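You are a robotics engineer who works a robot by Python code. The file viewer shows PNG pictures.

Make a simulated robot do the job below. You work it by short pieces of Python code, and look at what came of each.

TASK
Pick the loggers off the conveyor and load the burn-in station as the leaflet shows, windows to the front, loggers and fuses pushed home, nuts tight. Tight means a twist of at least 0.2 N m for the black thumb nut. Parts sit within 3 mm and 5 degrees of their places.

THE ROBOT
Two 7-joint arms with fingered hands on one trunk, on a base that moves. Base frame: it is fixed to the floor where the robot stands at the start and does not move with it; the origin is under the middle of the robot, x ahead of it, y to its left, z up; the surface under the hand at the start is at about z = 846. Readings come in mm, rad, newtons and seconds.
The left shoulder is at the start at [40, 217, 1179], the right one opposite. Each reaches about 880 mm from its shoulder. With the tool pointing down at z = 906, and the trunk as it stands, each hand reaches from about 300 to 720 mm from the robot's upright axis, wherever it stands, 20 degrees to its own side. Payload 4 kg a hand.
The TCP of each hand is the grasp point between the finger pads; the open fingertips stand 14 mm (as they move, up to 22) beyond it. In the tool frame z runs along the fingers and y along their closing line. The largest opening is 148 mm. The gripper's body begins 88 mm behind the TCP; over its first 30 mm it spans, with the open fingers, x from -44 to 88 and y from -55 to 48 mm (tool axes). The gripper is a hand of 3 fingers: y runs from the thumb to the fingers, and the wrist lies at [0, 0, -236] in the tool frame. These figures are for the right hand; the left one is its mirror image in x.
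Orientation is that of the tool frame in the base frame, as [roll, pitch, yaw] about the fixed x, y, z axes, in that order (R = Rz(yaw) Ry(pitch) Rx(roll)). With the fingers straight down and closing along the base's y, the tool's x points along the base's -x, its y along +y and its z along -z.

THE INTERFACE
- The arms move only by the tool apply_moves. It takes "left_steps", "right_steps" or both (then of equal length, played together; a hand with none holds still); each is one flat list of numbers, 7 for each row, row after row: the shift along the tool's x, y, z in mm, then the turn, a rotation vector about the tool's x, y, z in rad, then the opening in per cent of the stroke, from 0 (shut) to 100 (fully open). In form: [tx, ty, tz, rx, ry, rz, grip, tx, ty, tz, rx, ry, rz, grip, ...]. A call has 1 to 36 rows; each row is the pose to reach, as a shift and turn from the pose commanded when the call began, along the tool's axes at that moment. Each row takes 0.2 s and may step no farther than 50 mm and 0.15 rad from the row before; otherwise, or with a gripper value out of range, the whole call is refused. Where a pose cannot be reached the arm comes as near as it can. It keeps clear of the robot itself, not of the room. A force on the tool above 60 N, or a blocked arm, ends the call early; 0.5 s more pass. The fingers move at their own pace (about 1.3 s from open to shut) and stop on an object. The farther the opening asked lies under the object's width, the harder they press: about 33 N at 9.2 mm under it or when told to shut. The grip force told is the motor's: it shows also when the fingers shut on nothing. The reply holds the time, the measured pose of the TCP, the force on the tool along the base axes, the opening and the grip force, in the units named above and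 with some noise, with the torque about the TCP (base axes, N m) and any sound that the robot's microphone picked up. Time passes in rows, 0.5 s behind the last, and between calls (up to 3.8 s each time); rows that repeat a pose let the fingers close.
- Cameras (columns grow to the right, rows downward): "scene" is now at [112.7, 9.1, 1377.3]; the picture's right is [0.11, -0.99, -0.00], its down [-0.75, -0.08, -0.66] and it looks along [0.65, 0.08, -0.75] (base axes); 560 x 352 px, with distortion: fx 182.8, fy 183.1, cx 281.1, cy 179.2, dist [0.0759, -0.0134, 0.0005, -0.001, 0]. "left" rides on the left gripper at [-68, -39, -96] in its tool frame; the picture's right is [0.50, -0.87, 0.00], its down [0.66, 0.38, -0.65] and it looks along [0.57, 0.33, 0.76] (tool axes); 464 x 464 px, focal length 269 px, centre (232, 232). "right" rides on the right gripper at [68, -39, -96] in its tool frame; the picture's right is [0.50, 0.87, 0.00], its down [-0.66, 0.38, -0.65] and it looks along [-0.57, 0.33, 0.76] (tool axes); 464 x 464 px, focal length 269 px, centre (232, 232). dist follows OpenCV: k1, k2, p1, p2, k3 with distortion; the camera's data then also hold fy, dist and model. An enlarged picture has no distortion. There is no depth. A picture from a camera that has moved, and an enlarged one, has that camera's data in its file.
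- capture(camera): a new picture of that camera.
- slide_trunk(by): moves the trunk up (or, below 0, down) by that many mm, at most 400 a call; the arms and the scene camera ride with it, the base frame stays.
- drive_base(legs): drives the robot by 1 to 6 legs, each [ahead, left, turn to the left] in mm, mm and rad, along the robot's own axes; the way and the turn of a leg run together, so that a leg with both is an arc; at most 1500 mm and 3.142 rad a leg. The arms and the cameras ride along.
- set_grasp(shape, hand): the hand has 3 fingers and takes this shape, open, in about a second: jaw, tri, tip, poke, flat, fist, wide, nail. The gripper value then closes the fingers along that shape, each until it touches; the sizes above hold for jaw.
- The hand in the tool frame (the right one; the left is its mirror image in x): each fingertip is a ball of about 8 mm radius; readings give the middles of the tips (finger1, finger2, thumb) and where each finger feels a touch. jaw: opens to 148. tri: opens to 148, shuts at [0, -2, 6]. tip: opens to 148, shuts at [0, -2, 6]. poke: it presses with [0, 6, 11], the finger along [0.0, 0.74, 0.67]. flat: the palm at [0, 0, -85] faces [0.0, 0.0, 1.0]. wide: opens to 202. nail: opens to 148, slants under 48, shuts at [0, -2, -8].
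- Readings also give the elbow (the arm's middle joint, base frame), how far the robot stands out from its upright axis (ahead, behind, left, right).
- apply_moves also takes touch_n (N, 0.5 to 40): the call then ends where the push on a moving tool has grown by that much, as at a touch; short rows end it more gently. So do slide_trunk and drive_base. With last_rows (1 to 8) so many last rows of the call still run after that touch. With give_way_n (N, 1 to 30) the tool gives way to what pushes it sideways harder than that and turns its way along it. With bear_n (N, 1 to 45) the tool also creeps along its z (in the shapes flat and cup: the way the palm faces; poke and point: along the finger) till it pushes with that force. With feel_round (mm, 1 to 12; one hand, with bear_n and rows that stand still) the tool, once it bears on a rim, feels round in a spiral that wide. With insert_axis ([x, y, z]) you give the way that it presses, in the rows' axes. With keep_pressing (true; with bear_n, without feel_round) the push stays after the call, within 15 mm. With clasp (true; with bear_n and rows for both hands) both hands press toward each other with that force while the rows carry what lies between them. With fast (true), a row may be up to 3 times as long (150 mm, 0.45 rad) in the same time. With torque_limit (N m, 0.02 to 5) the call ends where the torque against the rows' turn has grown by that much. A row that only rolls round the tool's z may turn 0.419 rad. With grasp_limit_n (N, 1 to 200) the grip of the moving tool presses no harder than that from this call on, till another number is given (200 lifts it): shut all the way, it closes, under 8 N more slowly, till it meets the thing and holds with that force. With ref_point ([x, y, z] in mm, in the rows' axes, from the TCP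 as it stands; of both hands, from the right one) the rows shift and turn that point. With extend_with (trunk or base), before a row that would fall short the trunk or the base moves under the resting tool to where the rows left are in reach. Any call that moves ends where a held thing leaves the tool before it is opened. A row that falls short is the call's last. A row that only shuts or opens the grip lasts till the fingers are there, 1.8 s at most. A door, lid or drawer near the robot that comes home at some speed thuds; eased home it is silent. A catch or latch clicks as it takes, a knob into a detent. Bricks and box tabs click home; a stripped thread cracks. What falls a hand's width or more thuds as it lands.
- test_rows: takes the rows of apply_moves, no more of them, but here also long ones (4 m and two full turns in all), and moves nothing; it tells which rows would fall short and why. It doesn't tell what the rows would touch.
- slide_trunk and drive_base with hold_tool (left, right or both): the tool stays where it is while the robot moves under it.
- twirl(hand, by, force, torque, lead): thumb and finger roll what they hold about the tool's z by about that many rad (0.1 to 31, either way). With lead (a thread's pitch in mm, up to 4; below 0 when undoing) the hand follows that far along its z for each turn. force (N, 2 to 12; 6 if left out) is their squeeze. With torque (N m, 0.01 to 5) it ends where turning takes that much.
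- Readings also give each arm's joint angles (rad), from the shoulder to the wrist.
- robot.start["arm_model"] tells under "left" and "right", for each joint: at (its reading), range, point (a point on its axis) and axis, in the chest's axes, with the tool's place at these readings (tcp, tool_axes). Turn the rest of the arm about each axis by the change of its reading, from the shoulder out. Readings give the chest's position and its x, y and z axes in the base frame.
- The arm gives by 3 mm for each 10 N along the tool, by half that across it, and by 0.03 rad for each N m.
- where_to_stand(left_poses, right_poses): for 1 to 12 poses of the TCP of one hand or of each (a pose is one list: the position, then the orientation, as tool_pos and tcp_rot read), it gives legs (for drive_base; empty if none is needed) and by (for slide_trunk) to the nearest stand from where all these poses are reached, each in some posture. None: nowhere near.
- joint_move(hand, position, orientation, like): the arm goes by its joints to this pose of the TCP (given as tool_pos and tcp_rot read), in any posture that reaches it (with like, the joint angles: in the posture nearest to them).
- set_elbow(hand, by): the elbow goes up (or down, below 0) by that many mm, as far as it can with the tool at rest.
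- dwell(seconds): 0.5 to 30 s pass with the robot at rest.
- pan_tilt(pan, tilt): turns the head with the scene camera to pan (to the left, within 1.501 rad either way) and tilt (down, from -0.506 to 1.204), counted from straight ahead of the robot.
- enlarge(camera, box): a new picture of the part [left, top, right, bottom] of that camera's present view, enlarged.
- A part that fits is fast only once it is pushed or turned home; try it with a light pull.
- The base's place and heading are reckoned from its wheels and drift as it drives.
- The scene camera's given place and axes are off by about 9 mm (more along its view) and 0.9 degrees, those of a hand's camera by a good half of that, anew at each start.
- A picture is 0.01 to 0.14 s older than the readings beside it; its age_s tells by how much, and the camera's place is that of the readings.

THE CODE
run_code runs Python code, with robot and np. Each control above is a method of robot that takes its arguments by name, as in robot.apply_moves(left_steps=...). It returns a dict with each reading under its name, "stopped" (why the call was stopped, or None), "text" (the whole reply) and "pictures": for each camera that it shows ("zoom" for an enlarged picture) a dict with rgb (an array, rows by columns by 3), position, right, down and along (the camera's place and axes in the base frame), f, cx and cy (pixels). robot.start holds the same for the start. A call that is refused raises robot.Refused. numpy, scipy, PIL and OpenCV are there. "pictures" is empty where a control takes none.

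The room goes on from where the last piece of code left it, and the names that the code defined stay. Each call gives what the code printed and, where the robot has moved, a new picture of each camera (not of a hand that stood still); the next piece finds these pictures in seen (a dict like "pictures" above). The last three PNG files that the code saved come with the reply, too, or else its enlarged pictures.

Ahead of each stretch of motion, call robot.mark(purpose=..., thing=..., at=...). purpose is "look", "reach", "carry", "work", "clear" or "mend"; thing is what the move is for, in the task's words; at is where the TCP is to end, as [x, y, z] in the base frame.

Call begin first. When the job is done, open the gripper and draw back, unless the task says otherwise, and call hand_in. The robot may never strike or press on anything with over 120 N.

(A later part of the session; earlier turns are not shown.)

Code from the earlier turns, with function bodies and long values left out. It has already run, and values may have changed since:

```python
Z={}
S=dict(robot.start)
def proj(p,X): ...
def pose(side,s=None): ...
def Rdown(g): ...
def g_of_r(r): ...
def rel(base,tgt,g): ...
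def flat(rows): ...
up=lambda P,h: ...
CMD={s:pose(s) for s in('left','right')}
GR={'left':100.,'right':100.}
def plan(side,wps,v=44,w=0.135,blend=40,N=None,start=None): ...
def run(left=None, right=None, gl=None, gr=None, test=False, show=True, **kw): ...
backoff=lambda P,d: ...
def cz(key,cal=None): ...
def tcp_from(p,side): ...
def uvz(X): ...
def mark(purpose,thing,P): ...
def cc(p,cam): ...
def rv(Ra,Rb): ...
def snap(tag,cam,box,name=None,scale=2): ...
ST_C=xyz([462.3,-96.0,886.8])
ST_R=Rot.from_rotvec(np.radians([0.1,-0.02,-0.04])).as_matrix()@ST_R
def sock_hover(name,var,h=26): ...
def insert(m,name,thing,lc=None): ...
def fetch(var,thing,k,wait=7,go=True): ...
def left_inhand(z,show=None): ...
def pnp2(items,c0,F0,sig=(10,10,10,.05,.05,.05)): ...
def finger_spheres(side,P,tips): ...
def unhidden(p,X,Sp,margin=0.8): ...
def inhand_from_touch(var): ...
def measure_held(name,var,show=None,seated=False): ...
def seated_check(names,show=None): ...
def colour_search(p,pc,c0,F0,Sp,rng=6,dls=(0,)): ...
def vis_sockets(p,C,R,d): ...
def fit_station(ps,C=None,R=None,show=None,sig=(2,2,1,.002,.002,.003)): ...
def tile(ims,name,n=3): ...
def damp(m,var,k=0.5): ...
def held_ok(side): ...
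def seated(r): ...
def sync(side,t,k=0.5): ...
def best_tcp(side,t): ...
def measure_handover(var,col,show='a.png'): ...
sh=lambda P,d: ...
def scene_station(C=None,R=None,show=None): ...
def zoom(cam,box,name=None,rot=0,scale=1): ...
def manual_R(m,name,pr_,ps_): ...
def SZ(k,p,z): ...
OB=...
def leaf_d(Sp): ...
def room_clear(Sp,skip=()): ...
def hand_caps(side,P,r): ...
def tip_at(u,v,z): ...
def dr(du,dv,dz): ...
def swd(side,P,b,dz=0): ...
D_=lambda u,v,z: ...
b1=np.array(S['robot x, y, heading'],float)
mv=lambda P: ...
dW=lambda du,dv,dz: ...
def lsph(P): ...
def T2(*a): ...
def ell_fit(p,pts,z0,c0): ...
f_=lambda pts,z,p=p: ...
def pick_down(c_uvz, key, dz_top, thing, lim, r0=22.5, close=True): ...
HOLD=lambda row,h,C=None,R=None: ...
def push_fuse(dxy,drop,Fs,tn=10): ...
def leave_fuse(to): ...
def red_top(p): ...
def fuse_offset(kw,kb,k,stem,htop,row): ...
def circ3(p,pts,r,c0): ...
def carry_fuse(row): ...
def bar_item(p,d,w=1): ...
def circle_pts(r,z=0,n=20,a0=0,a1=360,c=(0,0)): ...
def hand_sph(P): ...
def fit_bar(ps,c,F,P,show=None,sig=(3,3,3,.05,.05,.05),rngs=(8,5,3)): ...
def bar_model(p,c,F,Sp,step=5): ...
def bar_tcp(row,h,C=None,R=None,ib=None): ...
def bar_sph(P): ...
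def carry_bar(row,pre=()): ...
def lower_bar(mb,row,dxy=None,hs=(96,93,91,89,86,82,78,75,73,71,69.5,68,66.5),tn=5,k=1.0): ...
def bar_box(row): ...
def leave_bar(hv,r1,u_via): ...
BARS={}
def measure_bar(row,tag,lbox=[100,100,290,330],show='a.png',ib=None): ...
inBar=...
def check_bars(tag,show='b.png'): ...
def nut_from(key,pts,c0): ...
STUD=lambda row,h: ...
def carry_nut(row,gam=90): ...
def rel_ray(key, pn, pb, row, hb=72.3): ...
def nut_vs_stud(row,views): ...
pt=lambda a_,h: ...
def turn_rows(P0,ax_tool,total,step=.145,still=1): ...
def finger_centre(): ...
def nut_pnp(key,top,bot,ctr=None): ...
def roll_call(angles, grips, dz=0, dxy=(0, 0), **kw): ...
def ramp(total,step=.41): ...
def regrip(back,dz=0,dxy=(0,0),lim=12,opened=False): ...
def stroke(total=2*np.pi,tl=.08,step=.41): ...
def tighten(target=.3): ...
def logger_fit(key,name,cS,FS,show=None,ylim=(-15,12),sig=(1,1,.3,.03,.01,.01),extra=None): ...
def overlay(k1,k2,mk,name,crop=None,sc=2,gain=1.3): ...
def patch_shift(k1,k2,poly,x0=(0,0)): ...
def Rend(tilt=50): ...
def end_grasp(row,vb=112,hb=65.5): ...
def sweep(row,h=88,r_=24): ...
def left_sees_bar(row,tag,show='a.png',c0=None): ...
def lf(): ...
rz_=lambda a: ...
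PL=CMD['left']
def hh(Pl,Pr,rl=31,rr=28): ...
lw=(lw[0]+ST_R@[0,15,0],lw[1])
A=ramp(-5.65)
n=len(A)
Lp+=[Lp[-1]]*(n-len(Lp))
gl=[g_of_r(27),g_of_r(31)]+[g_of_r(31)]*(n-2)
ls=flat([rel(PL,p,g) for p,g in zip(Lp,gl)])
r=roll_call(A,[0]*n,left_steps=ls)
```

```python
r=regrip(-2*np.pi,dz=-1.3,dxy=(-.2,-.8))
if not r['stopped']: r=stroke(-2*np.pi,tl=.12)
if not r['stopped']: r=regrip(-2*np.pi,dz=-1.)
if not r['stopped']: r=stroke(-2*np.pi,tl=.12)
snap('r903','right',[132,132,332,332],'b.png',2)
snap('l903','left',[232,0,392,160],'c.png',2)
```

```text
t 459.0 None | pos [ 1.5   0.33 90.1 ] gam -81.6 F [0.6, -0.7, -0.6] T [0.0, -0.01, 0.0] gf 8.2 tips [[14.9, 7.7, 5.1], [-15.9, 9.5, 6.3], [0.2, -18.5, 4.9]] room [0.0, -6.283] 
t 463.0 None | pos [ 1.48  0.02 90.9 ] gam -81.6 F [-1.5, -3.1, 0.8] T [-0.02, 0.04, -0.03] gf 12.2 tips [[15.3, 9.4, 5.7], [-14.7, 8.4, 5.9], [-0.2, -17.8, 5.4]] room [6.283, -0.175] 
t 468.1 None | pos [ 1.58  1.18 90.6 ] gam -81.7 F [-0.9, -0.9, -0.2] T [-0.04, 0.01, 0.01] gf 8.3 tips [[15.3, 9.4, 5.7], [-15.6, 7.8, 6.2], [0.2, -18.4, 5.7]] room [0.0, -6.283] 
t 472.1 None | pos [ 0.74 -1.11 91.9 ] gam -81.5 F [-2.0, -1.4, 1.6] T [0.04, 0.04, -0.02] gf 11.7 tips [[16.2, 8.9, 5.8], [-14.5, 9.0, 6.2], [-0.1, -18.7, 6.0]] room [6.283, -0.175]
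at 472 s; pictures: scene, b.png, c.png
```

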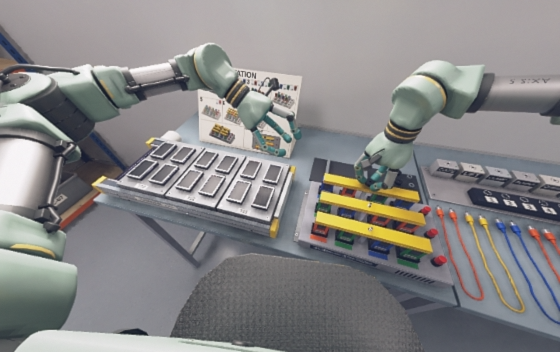

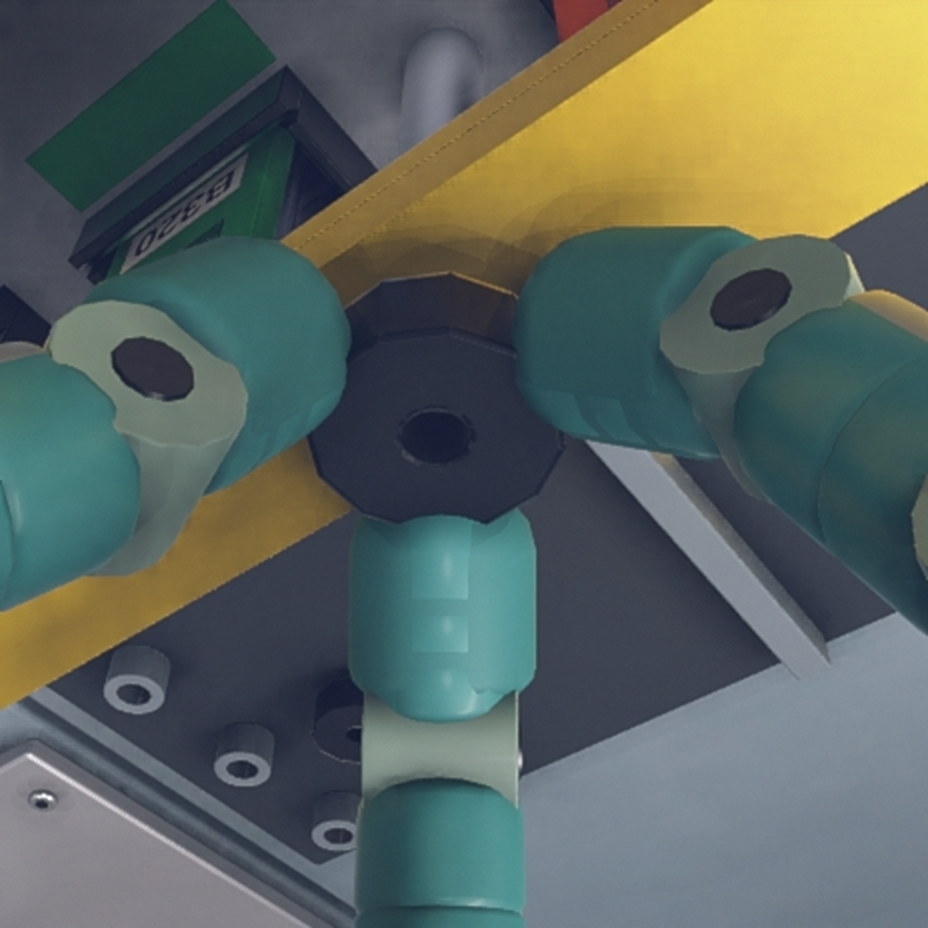

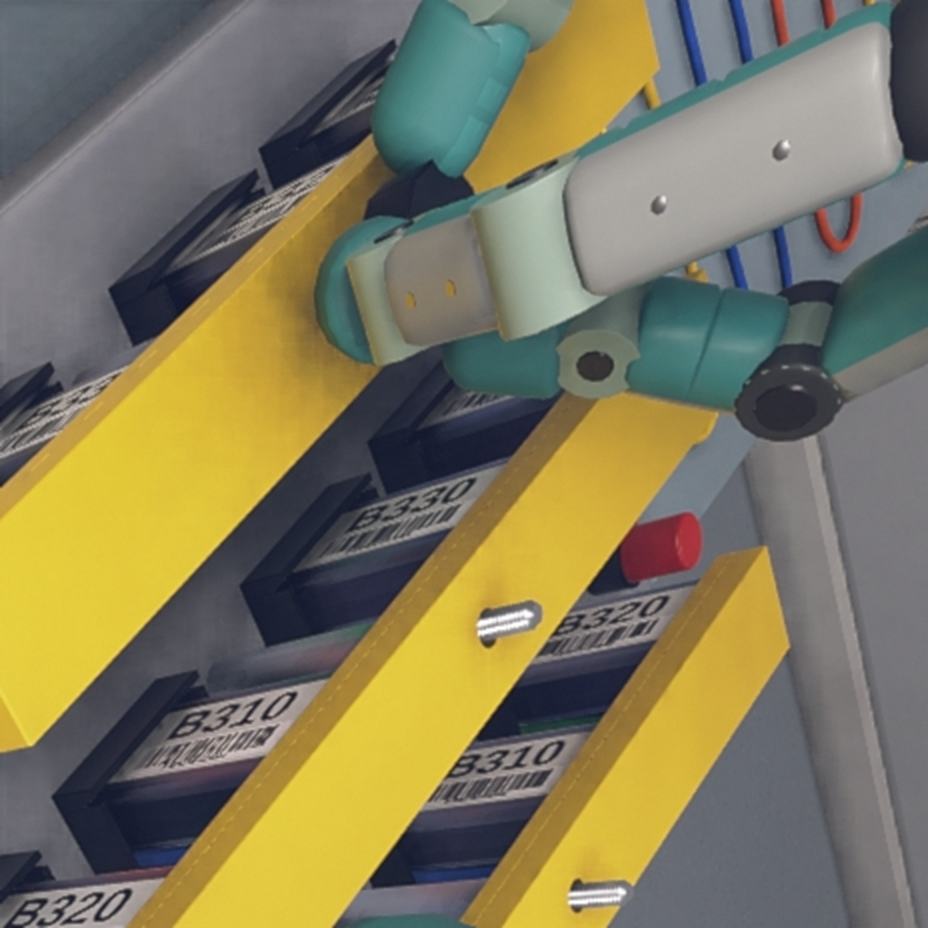

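```python
r=regrip(-2*np.pi,dz=-1.,dxy=(-.3,0))
if not r['stopped']: r=stroke(-2*np.pi,tl=.12)
if not r['stopped']: r=regrip(-2*np.pi,dz=-1.2)
if not r['stopped']:
    A=[0.]+ramp(-2.3);r=roll_call(A,[0]*len(A),dz=-1.)
P0=CMD['right'];z0=pose('right')[0][2]
if not r['stopped']:
    r=run(None,[up(P0,h) for h in(1.5,3,5,7)],None,0,touch_n=4);print(pose('right')[0][2]-z0,r.get('heard'))
snap('r904','right',[132,132,332,332],'b.png',2)
snap('l904','left',[232,0,392,160],'c.png',2)
```

```text
t 477.2 None | pos [ 2.64 -0.09 91.1 ] gam -81.6 F [0.6, -0.3, -0.1] T [0.02, 0.0, 0.04] gf 8.5 tips [[16.2, 8.9, 5.8], [-15.3, 8.3, 6.3], [-0.9, -19.4, 4.5]] room [0.0, -6.283] 
t 481.2 None | pos [ 1.77  0.09 92.2 ] gam -81.5 F [-1.1, -2.5, 0.0] T [-0.02, 0.0, 0.05] gf 11.6 tips [[16.2, 8.9, 5.8], [-15.3, 9.1, 6.4], [-0.3, -17.6, 5.2]] room [6.283, -0.175] 
t 486.1 None | pos [ 1.44  0.94 92.5 ] gam -81.5 F [1.0, 0.2, 0.4] T [0.0, 0.02, -0.01] gf 8.4 tips [[14.8, 7.7, 6.5], [-15.6, 9.0, 4.8], [-0.3, -17.6, 5.2]] room [0.0, -6.283] 
t 488.4 None | pos [ 1.77 -0.31 94.8 ] gam 50.2 F [0.8, -0.9, 0.1] T [-0.04, -0.03, 0.01] gf 7.8 tips [[16.4, 7.6, 5.9], [-15.3, 8.7, 5.2], [-0.3, -17.6, 5.2]] room [2.443, -4.189] 
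t 489.8 stopped: None
  right [ 422.6 -212.1  988.6] err [-0.55  1.27  1.3 ] [ 0.01 -0.   -0.05] F [0.7, -0.3, 0.3] T [-0.05, -0.04, -0.01] op 22.5 gf 8.2 tips [[16.4, 7.6, 5.9], [-15.3, 8.7, 5.2], [-0.3, -17.6, 5.2]]
  + right_touch : [[11.4, 6.2, 5.5], [-9.5, 8.5, 5.2], [2.6, -12.8, 4.9]]
  + right joints allow a turn about the tool's z of : [2.443, -4.189]
7.0 None
at 490 s; pictures: scene, right, b.png, c.png
```

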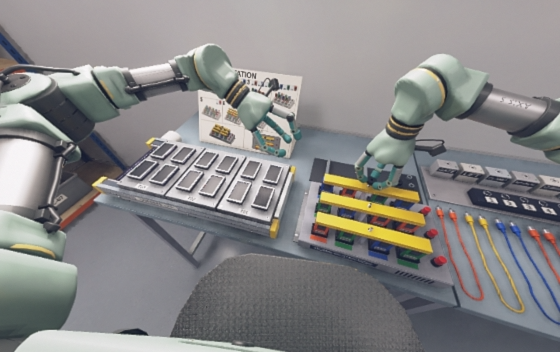

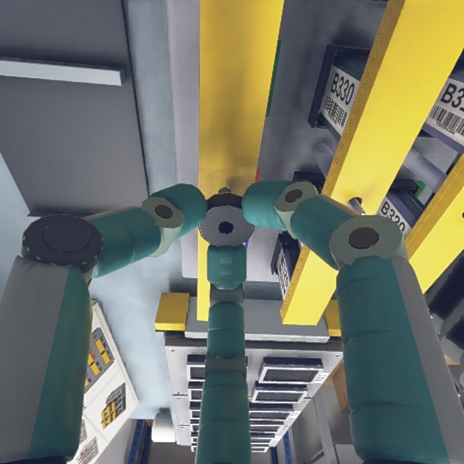

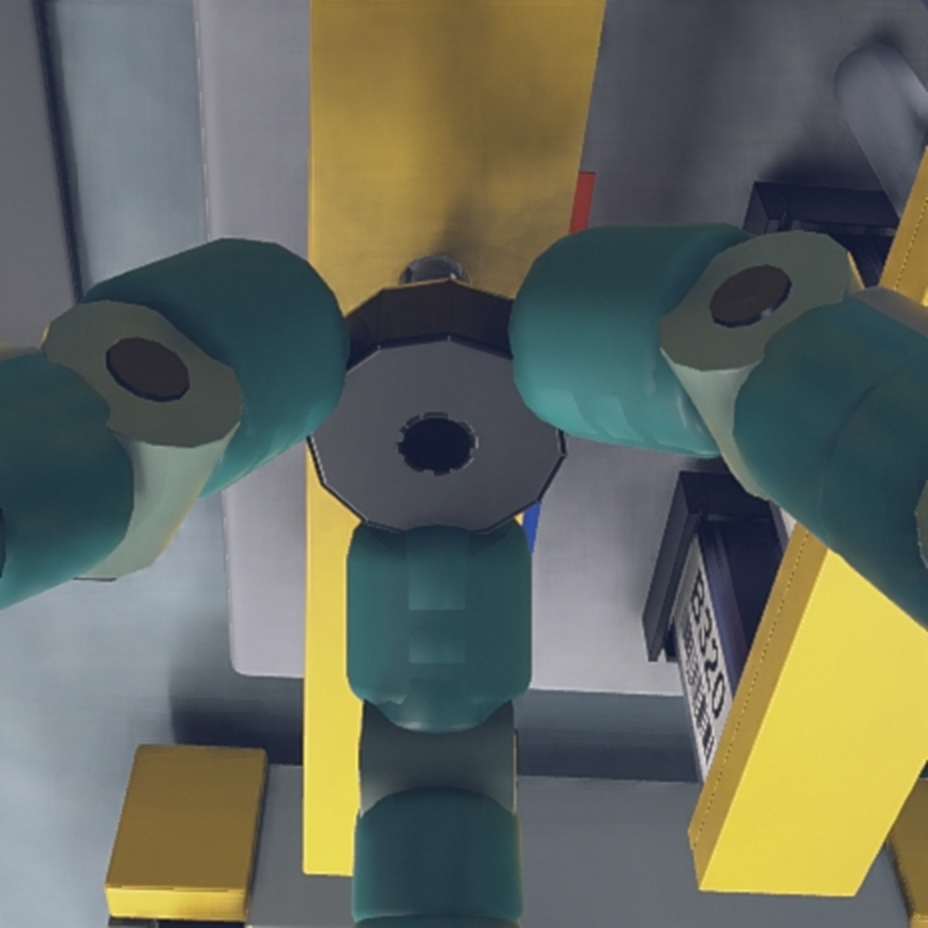

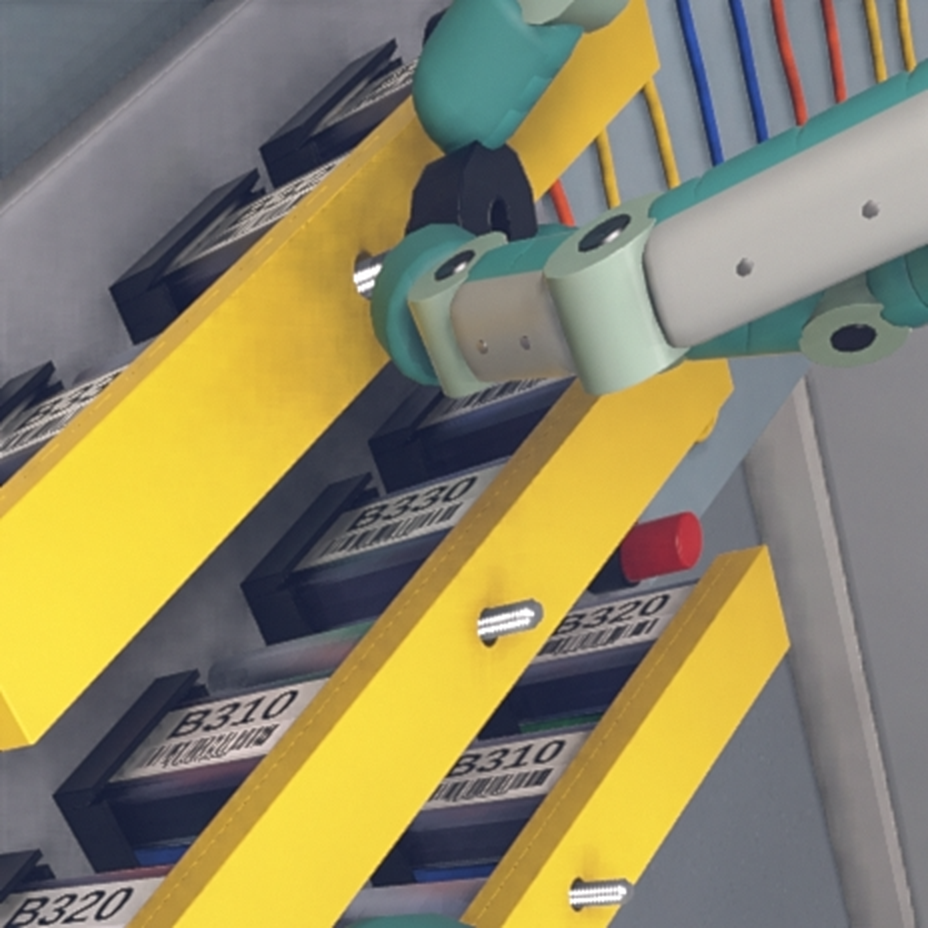

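```python
P0=CMD['right'];Rg=Rdown(75.3)
hv=(P0[0]+ST_R@[-70,0,3.5],Rg)
Rp=plan('right',[up(P0,8),(P0[0]+ST_R@[-66,0,9],Rg),hv],blend=[8,5],v=24);print(len(Rp))
print([room_clear(np.r_[hand_caps('right',P,18),[np.r_[P[0]-[0,0,7],8.5]]],('table',))[1] for P in Rp])
rt=run(None,Rp+[up(hv,-18)],None,0,test=True)
if 'every row' in rt['text']:
    mark('mend','black thumb nut',hv);r=run(None,Rp,None,0)
print(ST_R.T@(pose('right')[0]-STUD('m',0)))
snap('r905','right',[182,162,272,252],'b.png',2)
uv=proj(cc(robot.capture(camera='scene')['pictures']['scene'],'s'),STUD('m',88))[0];snap('s905','scene',[int(uv[0])-20,int(uv[1])-20,int(uv[0])+20,int(uv[1])+20],'a.png',2)
uv=proj(cc(robot.capture(camera='left')['pictures']['left'],'l'),STUD('m',88))[0];snap('l905','left',[int(uv[0])-35,int(uv[1])-35,int(uv[0])+35,int(uv[1])+35],'c.png',2)
```

```text
5
[12, 15, 22, 14, 7]
every row is in reach
t 491.3 stopped: None
  right [ 353.8 -194.2  993.9] err [-1.65  1.36  3.1 ] [-0.18 -0.23  0.02] F [-0.8, 0.1, -0.2] T [-0.03, 0.0, -0.01] op 22.2 gf 8.0 tips [[15.9, 9.0, 5.4], [-15.3, 9.3, 6.2], [-0.3, -17.6, 5.2]]
  + right_touch : [[11.0, 6.0, 5.9], [-9.7, 8.1, 5.7], [2.4, -12.4, 5.2]]
  + right joints allow a turn about the tool's z of : [2.618, -4.014]
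[ -0.3    0.5  107.09]
at 491 s; pictures: scene, right, b.png, a.png, c.png
```

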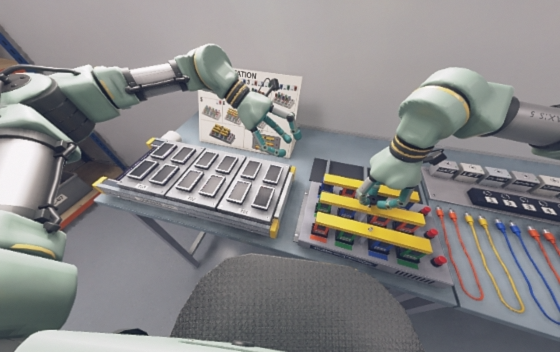

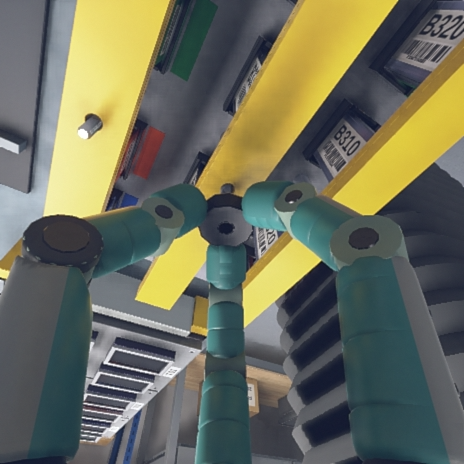

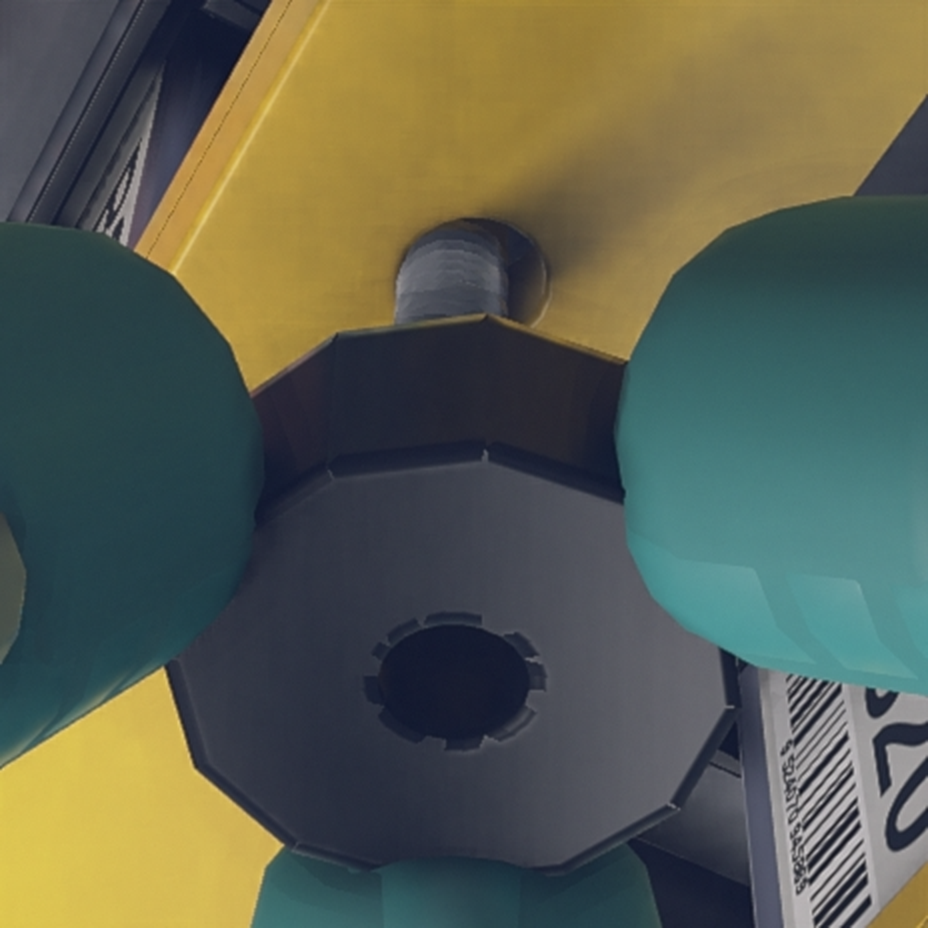

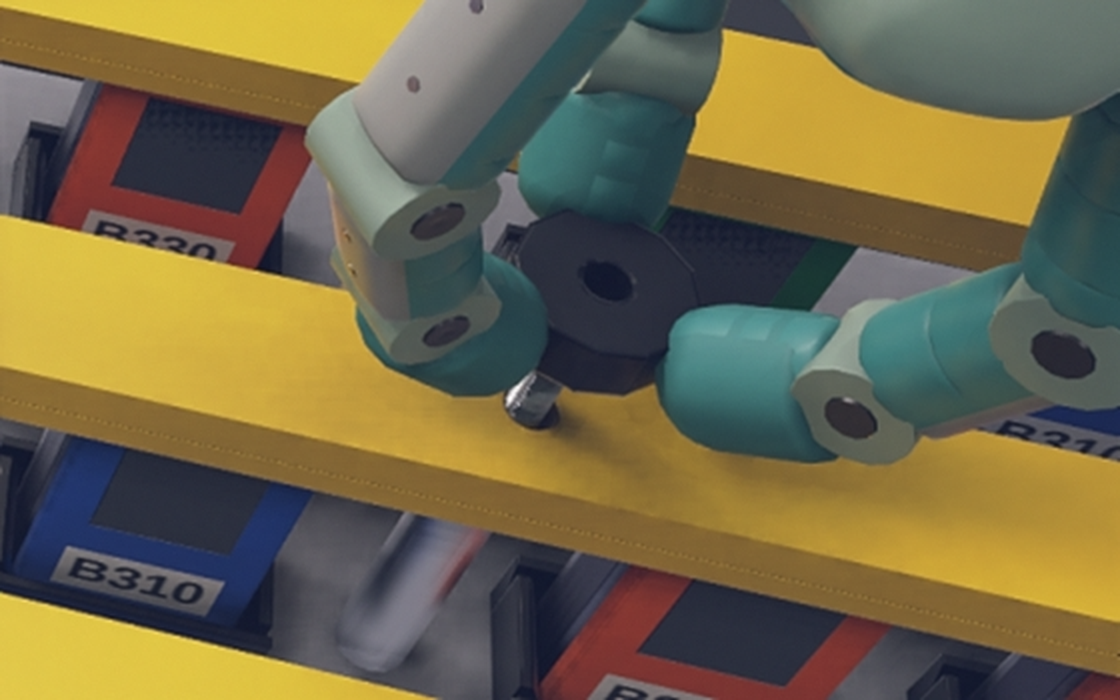

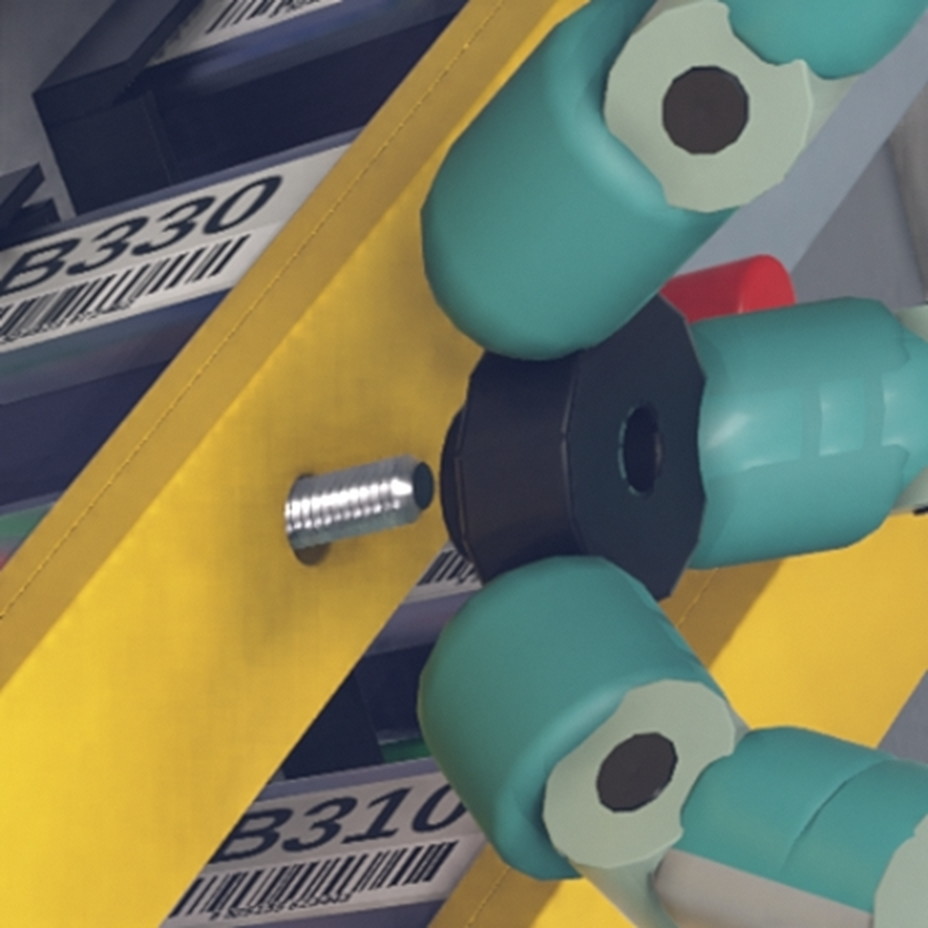

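```python
X=nut_vs_stud('m',[('r905',(454,681),(452,274)),('s905',(607,280),(529,403)),('l905',(641,449),(301,511))])
c,F=nut_pnp('r905',[(486,454),(331,471),(196,768),(293,847),(675,809),(736,707),(560,870)],[(486,315),(335,336)])
```

```text
shifts [[-1.1, -0.5, -0.2], [-1.8, -0.9, -0.7], [-0.4, -0.4, 0.9]]
[0, 1] [ -0.96   0.64 105.06] [0.19 0.19]
[0, 2] [ -1.07   0.48 105.06] [0.01 0.01]
[1, 2] [ -0.93   0.82 105.24] [0.01 0.01]
[0, 1, 2] [ -0.98   0.64 105.11] [0.19 0.2  0.05]
pnp 1.7 in tool [-0.38  0.75  0.72] axis leans [-1.78  1.35] yaw 22.96824364978313
at 491 s; pictures: none, as the robot has not moved
```

```python
P0=CMD['right'];z0=pose('right')[0];Pc=(P0[0]+ST_R@[.7,-.4,0],P0[1])
mark('mend','black thumb nut',up(Pc,-14))
r=run(None,[up(Pc,-h) for h in(2.5,5,7,9,11,12.5,14,15)],None,0,touch_n=2.5)
print(ST_R.T@(pose('right')[0]-z0),r.get('heard'))
snap('r906','right',[182,162,272,252],'b.png',2)
uv=proj(cc(robot.capture(camera='left')['pictures']['left'],'l'),STUD('m',88))[0];snap('l906','left',[int(uv[0])-35,int(uv[1])-35,int(uv[0])+35,int(uv[1])+35],'c.png',2)
```

```text
t 493.5 stopped: stopped in row 8 (right hand): the force on the tool changed by as much as was asked; the commanded pose now lies on the row's line, as far along as the tool got
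  right [ 355.8 -194.3  979.3] err [-0.23  1.83  3.5 ] [-0.15 -0.11 -0.15] F [-1.3, 2.5, -1.6] T [0.01, 0.01, -0.03] op 22.2 gf 9.4 tips [[14.6, 8.7, 6.1], [-15.3, 9.3, 6.2], [-0.3, -17.6, 5.2]]
  + right_touch : [[11.0, 6.2, 6.2], [-10.2, 7.8, 5.1], [0.4, -11.3, 5.0]]
  + right joints allow a turn about the tool's z of : [2.618, -4.014]
  + stopped in row 8 (right hand) : the force on the tool changed by as much as was asked; the commanded pose now lies on the row's line, as far along as the tool got
[  1.96   0.39 -14.6 ] None
at 493 s; pictures: scene, right, b.png, c.png
```

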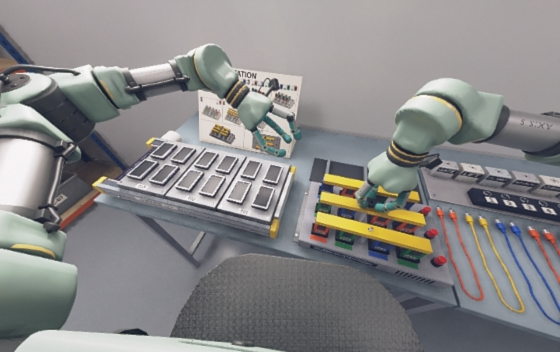

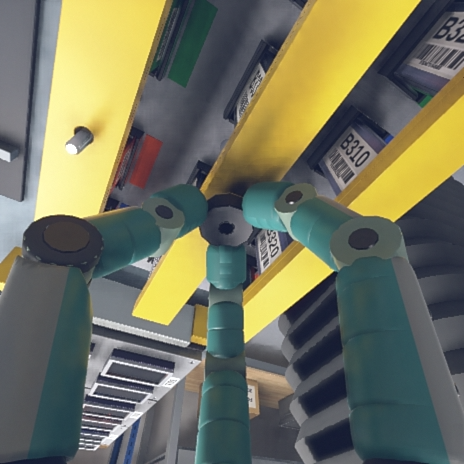

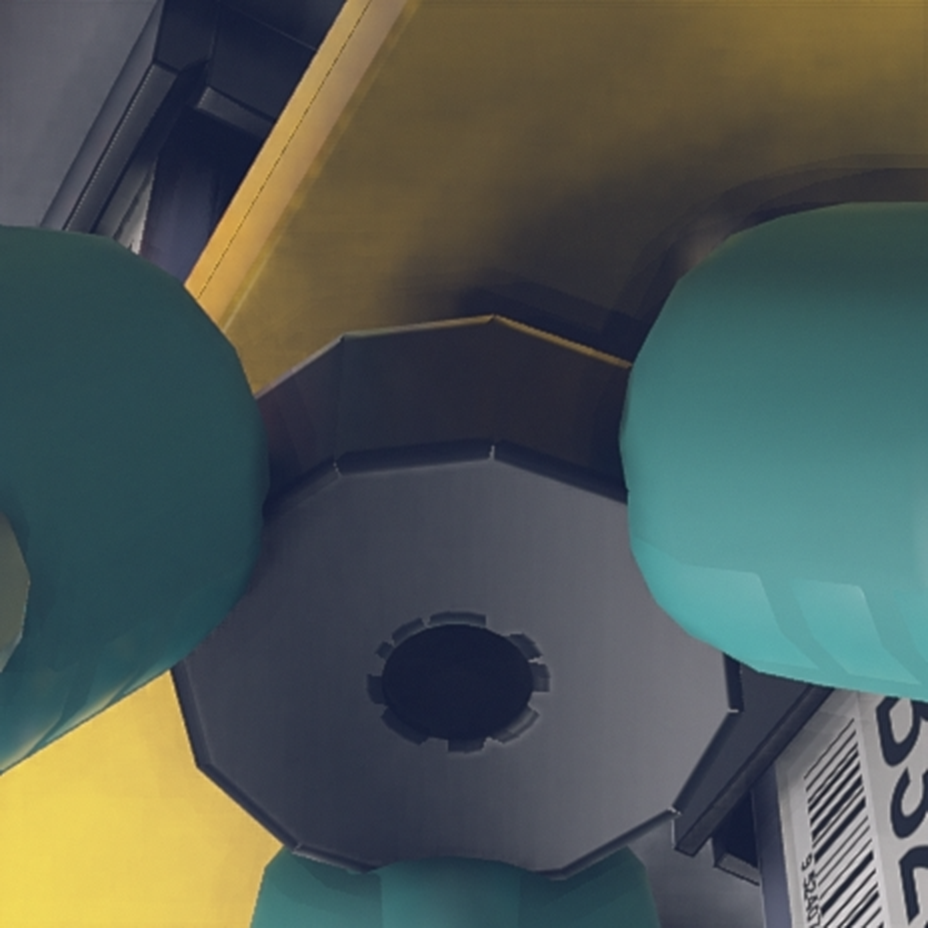

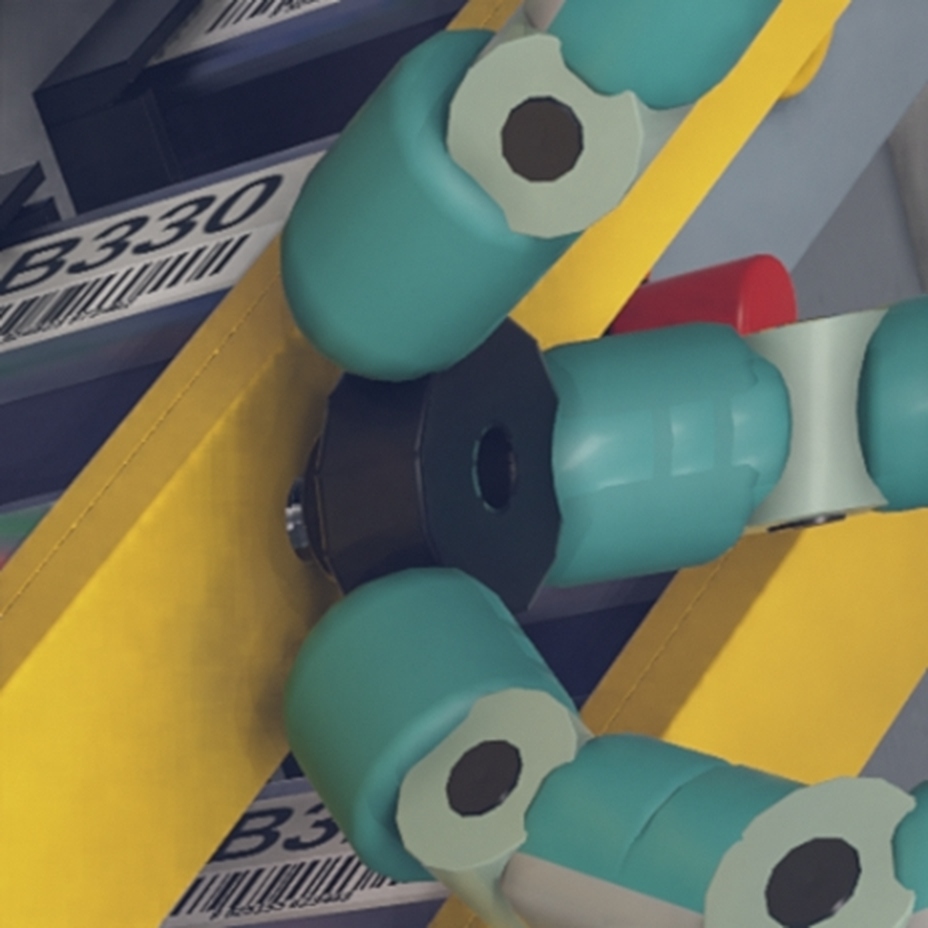

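```python
print(inBar, S['right_shape'])
P0=CMD['right'];g=bar_tcp('b',72.3);print(ST_R.T@(g[0]-ST_C),rv(g[1],Rdown(75.3)))
gb=(ST_C+ST_R@[-8,0,70.8],Rdown(75.3));hv=up(gb,20)
Rp=[P0,P0,up(P0,5)]+plan('right',[up(P0,22),(hv[0]+ST_R@[-3,0,22],hv[1]),hv],start=up(P0,5),blend=[10,15],v=26)
gr=[g_of_r(22),g_of_r(25),g_of_r(26),g_of_r(28),g_of_r(31),g_of_r(33.2)]
OB['nutm']=((lambda u:(tuple(u-[13,13,15]),tuple(u+[13,13,0])))(uvz(STUD('m',91.6))))
print(len(Rp),[room_clear(hand_caps('right',P,r_)) for P,r_ in zip(Rp,[22,25,26,28,31]+[33.2]*20)])
print([ST_R.T@(P[0]-ST_C) for P in Rp])
```

```text
(array([ 0.8, -8.3, -1.6]), array([[-0.  , -1.  , -0.  ],
       [-1.  ,  0.  , -0.08],
       [ 0.08,  0.  , -1.  ]])) tip
[-8.13  0.82 70.01] [-0.89 -4.77 -0.16]
8 [('nutm', -3), ('nutm', 0), ('nutm', 0), ('nutm', 8), ('nutm', 13), ('nutm', 19), ('barb', 15), ('barb', 7)]
[array([-68.34,   0.88,  92.49]), array([-68.34,   0.88,  92.49]), array([-68.34,   0.89,  97.49]), array([-67.47,   0.9 , 109.49]), array([-47.33,   0.6 , 113.87]), array([-25.33,   0.26, 113.21]), array([ -9.47,   0.04, 100.59]), array([-8.  ,  0.04, 90.8 ])]
at 493 s; pictures: none, as the robot has not moved
```

```python
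mark('mend','yellow bar',hv)
r=run(None,Rp,None,gr);print(r.get('heard'))
snap('r907w','right',[60,0,464,380],'a.png',2);snap('r907','right',[160,130,320,290],'b.png',2)
uv=proj(cc(robot.capture(camera='left')['pictures']['left'],'l'),STUD('m',88))[0];snap('l907','left',[int(uv[0])-130,int(uv[1])-100,int(uv[0])+50,int(uv[1])+80],'c.png',2)
Pt=tcp_from(Z['r907w'],'right');print(ST_R.T@(Pt[0]-ST_C),ST_R.T@(pose('right')[0]-ST_C))
cb,Fb,q=fit_bar([cz('r907w'),cz('r907')],STUD('b',72.3),ST_R,Pt,rngs=(10,6,4));print(ST_R.T@(cb-ST_C),rv(Fb,ST_R),q,'rel',ST_R.T@(cb-Pt[0]))
```

```text
t 496.2 stopped: None
  right [ 413.2 -209.9  979.9] err [-0.74  0.57  2.3 ] [-0.06 -0.02 -0.15] F [0.0, -0.6, -0.2] T [0.01, -0.01, 0.01] op 50.9 gf 0.0 tips [[28.1, 16.8, 6.3], [-28.7, 17.1, 6.0], [0.4, -33.5, 6.0]]
  + right joints allow a turn about the tool's z of : [2.793, -3.84]
None
[-8.87 -0.01 91.5 ] [-8.86  0.4  93.1 ]
[ 0.79 -0.09 74.25] [-0.25 -0.07 -0.25] (0.16, 129, 146) rel [  9.67  -0.08 -17.25]
at 496 s; pictures: scene, right, a.png, b.png, c.png
```

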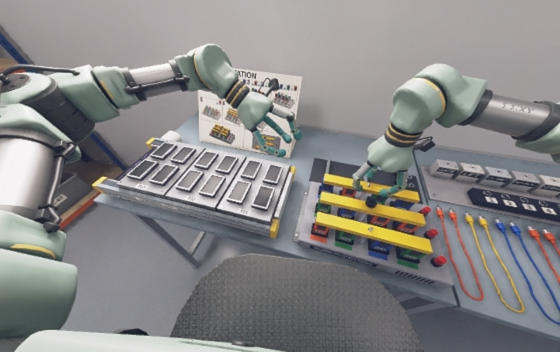

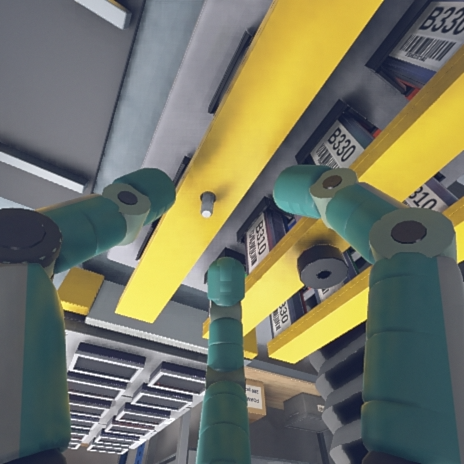

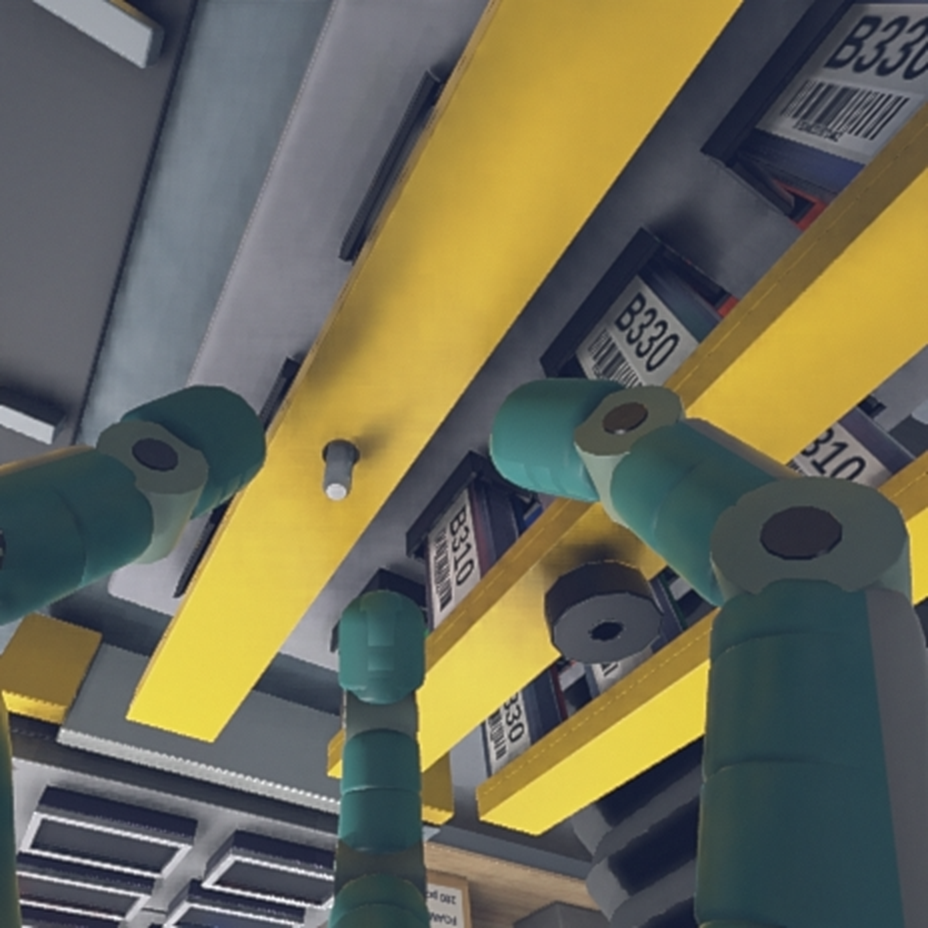

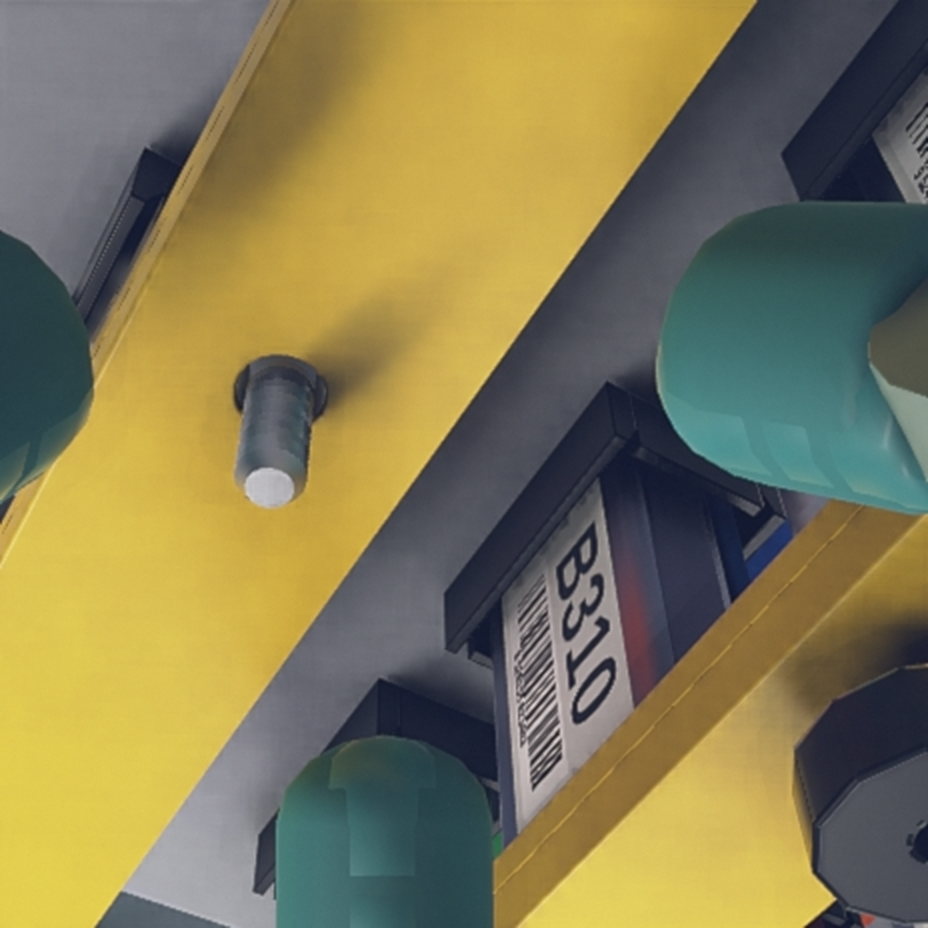

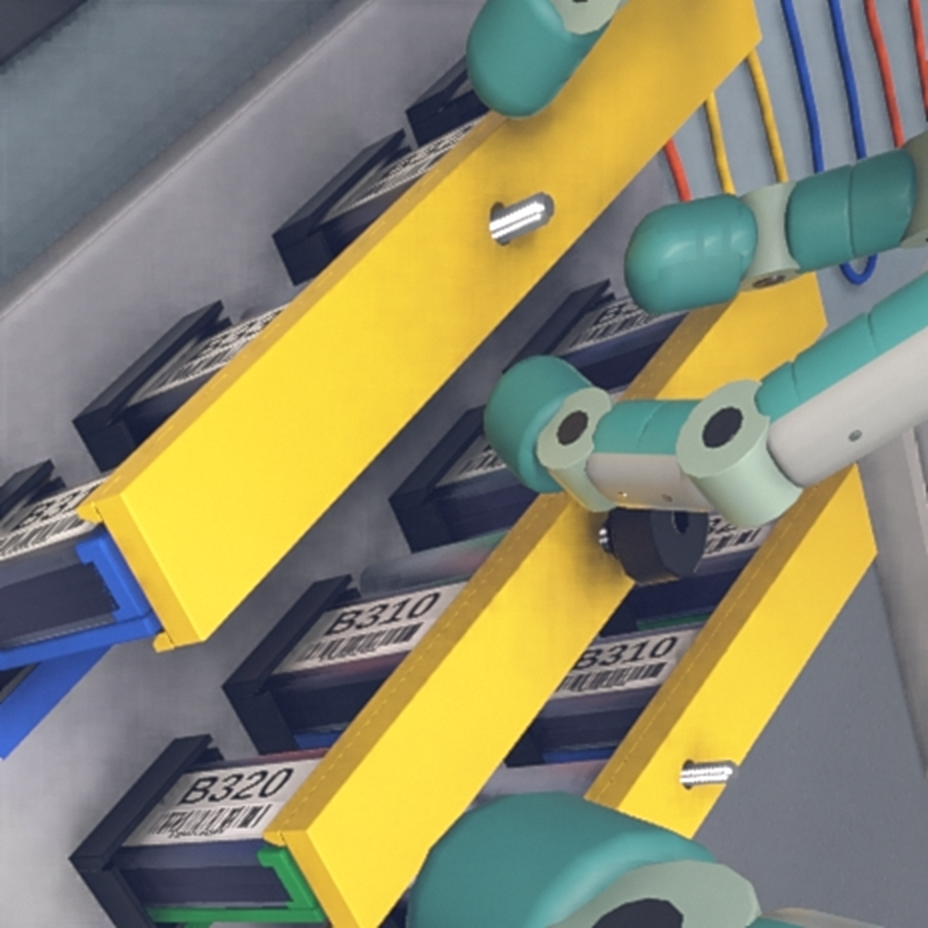

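```python
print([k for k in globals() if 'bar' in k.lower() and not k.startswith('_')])
P0=CMD['right'];Pg=(P0[0]+ST_R@[1.0,.8,-20.5],P0[1])
mark('mend','yellow bar',Pg)
Rp=[(P0[0]+ST_R@[1,.8,-8],P0[1]),(P0[0]+ST_R@[1,.8,-17],P0[1]),Pg,Pg]
r=run(None,Rp,None,[g_of_r(33.2)]*3+[0],grasp_limit_n=13);print(r.get('heard'),ST_R.T@(pose('right')[0]-ST_C))
snap('r908','right',[160,130,320,290],'b.png',2)
```

```text
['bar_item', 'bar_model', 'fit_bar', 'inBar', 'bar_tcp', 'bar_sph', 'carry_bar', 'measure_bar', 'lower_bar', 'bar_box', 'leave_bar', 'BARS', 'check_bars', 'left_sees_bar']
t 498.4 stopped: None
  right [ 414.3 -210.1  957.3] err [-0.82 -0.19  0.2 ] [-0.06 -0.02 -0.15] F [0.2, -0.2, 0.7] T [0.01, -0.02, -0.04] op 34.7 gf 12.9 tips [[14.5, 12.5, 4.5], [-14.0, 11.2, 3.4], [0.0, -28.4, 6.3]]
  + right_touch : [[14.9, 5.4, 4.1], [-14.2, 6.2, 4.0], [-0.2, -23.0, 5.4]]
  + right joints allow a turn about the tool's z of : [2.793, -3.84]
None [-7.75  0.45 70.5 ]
at 498 s; pictures: scene, right, b.png
```

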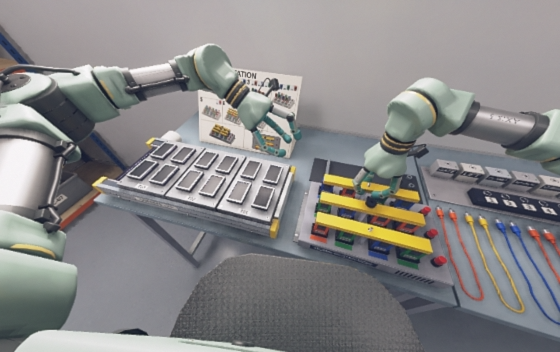

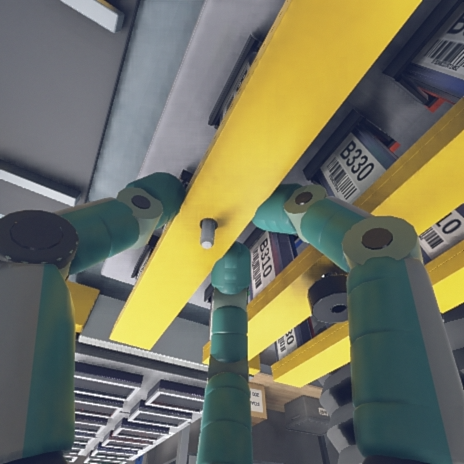

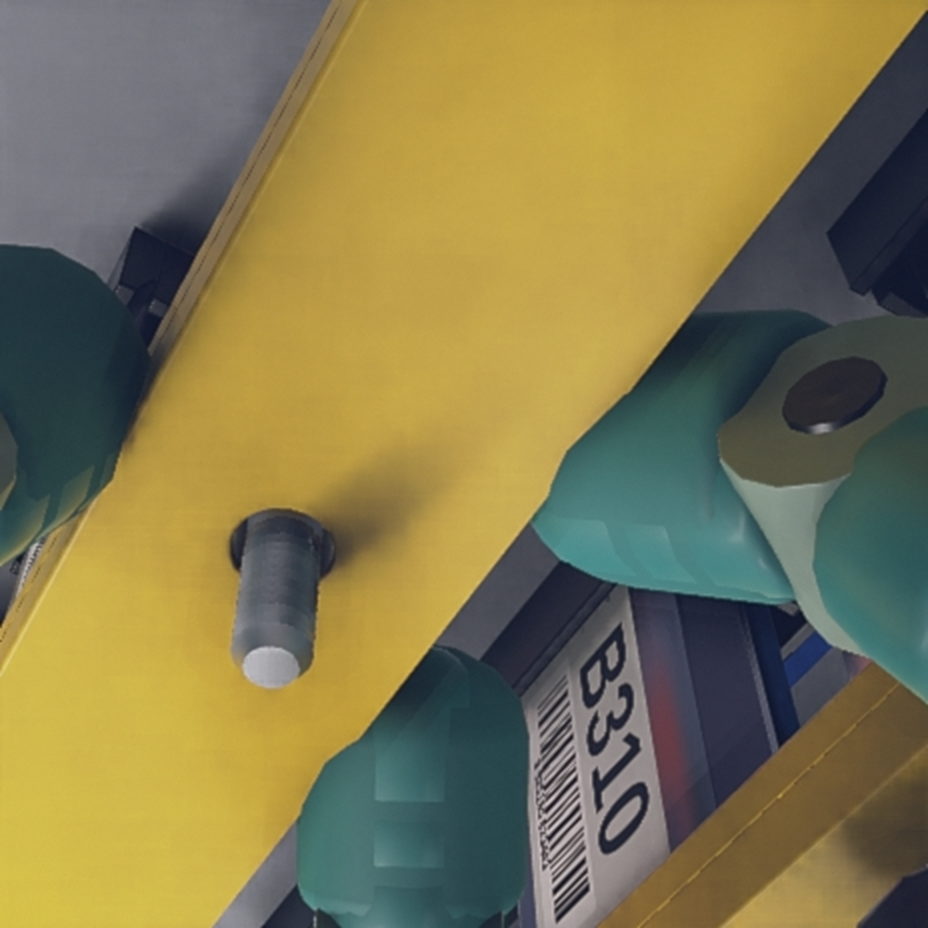

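```python
print(BARS if not hasattr(BARS,'items') else {k:v for k,v in BARS.items()})
P0=CMD['right'];mark('mend','yellow bar',up(P0,36))
r=run(None,[up(P0,h) for h in(3,8,13,18,23,28,33)],None,0,touch_n=7);print(r.get('heard'),ST_R.T@(pose('right')[0]-ST_C))
snap('s909','scene',[300,160,465,272],'a.png',2);snap('r909w','right',[60,0,464,380],'b.png',2);snap('r909','right',[160,160,320,300])
Pt=tcp_from(Z['r909w'],'right');cb,Fb,q=fit_bar([cz('r909w'),cz('r909')],Pt[0]+Pt[1]@inBar[0],Pt[1]@inBar[1],Pt,rngs=(14,10,6,4));print(ST_R.T@(cb-ST_C),rv(Fb,ST_R),q,'in tool',Pt[1].T@(cb-Pt[0]))
```

```text
{2: (array([ 566.73, -208.41,  873.83]), array([[ 0.97,  0.24,  0.  ],
       [-0.24,  0.97, -0.  ],
       [-0.  ,  0.  ,  1.  ]])), 1: (array([ 527.42, -198.67,  874.28]), array([[ 0.97,  0.25,  0.  ],
       [-0.25,  0.97, -0.  ],
       [-0.  ,  0.  ,  1.  ]])), 12: (array([ 580.68, -212.61,  874.25]), array([[ 0.97,  0.25,  0.  ],
       [-0.25,  0.97,  0.  ],
       [-0.  , -0.  ,  1.  ]])), 11: (array([ 526.96, -198.34,  874.36]), array([[ 0.97,  0.25,  0.  ],
       [-0.25,  0.97, -0.  ],
       [-0.01, -0.  ,  1.  ]]))}
t 500.3 stopped: None
  right [ 414.3 -210.   990.6] err [-0.82 -0.09  0.5 ] [-0.06 -0.02 -0.15] F [0.8, 1.0, -0.9] T [-0.02, -0.01, 0.01] op 31.8 gf 13.1 tips [[10.4, 11.0, 1.2], [-10.2, 10.8, 2.9], [0.0, -28.4, 6.3]]
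  + right_touch : [[9.2, 6.5, 3.9], [-10.0, 6.1, 3.5], [0.1, -23.1, 5.8]]
  + right joints allow a turn about the tool's z of : [2.793, -3.84]
None [ -7.77   0.6  103.8 ]
[  3.77  -1.51 108.67] [0.97 6.22 0.07] (0.23, 106, 124) in tool [ 1.69 -9.77 -5.25]
at 500 s; pictures: scene, right, a.png, b.png
```

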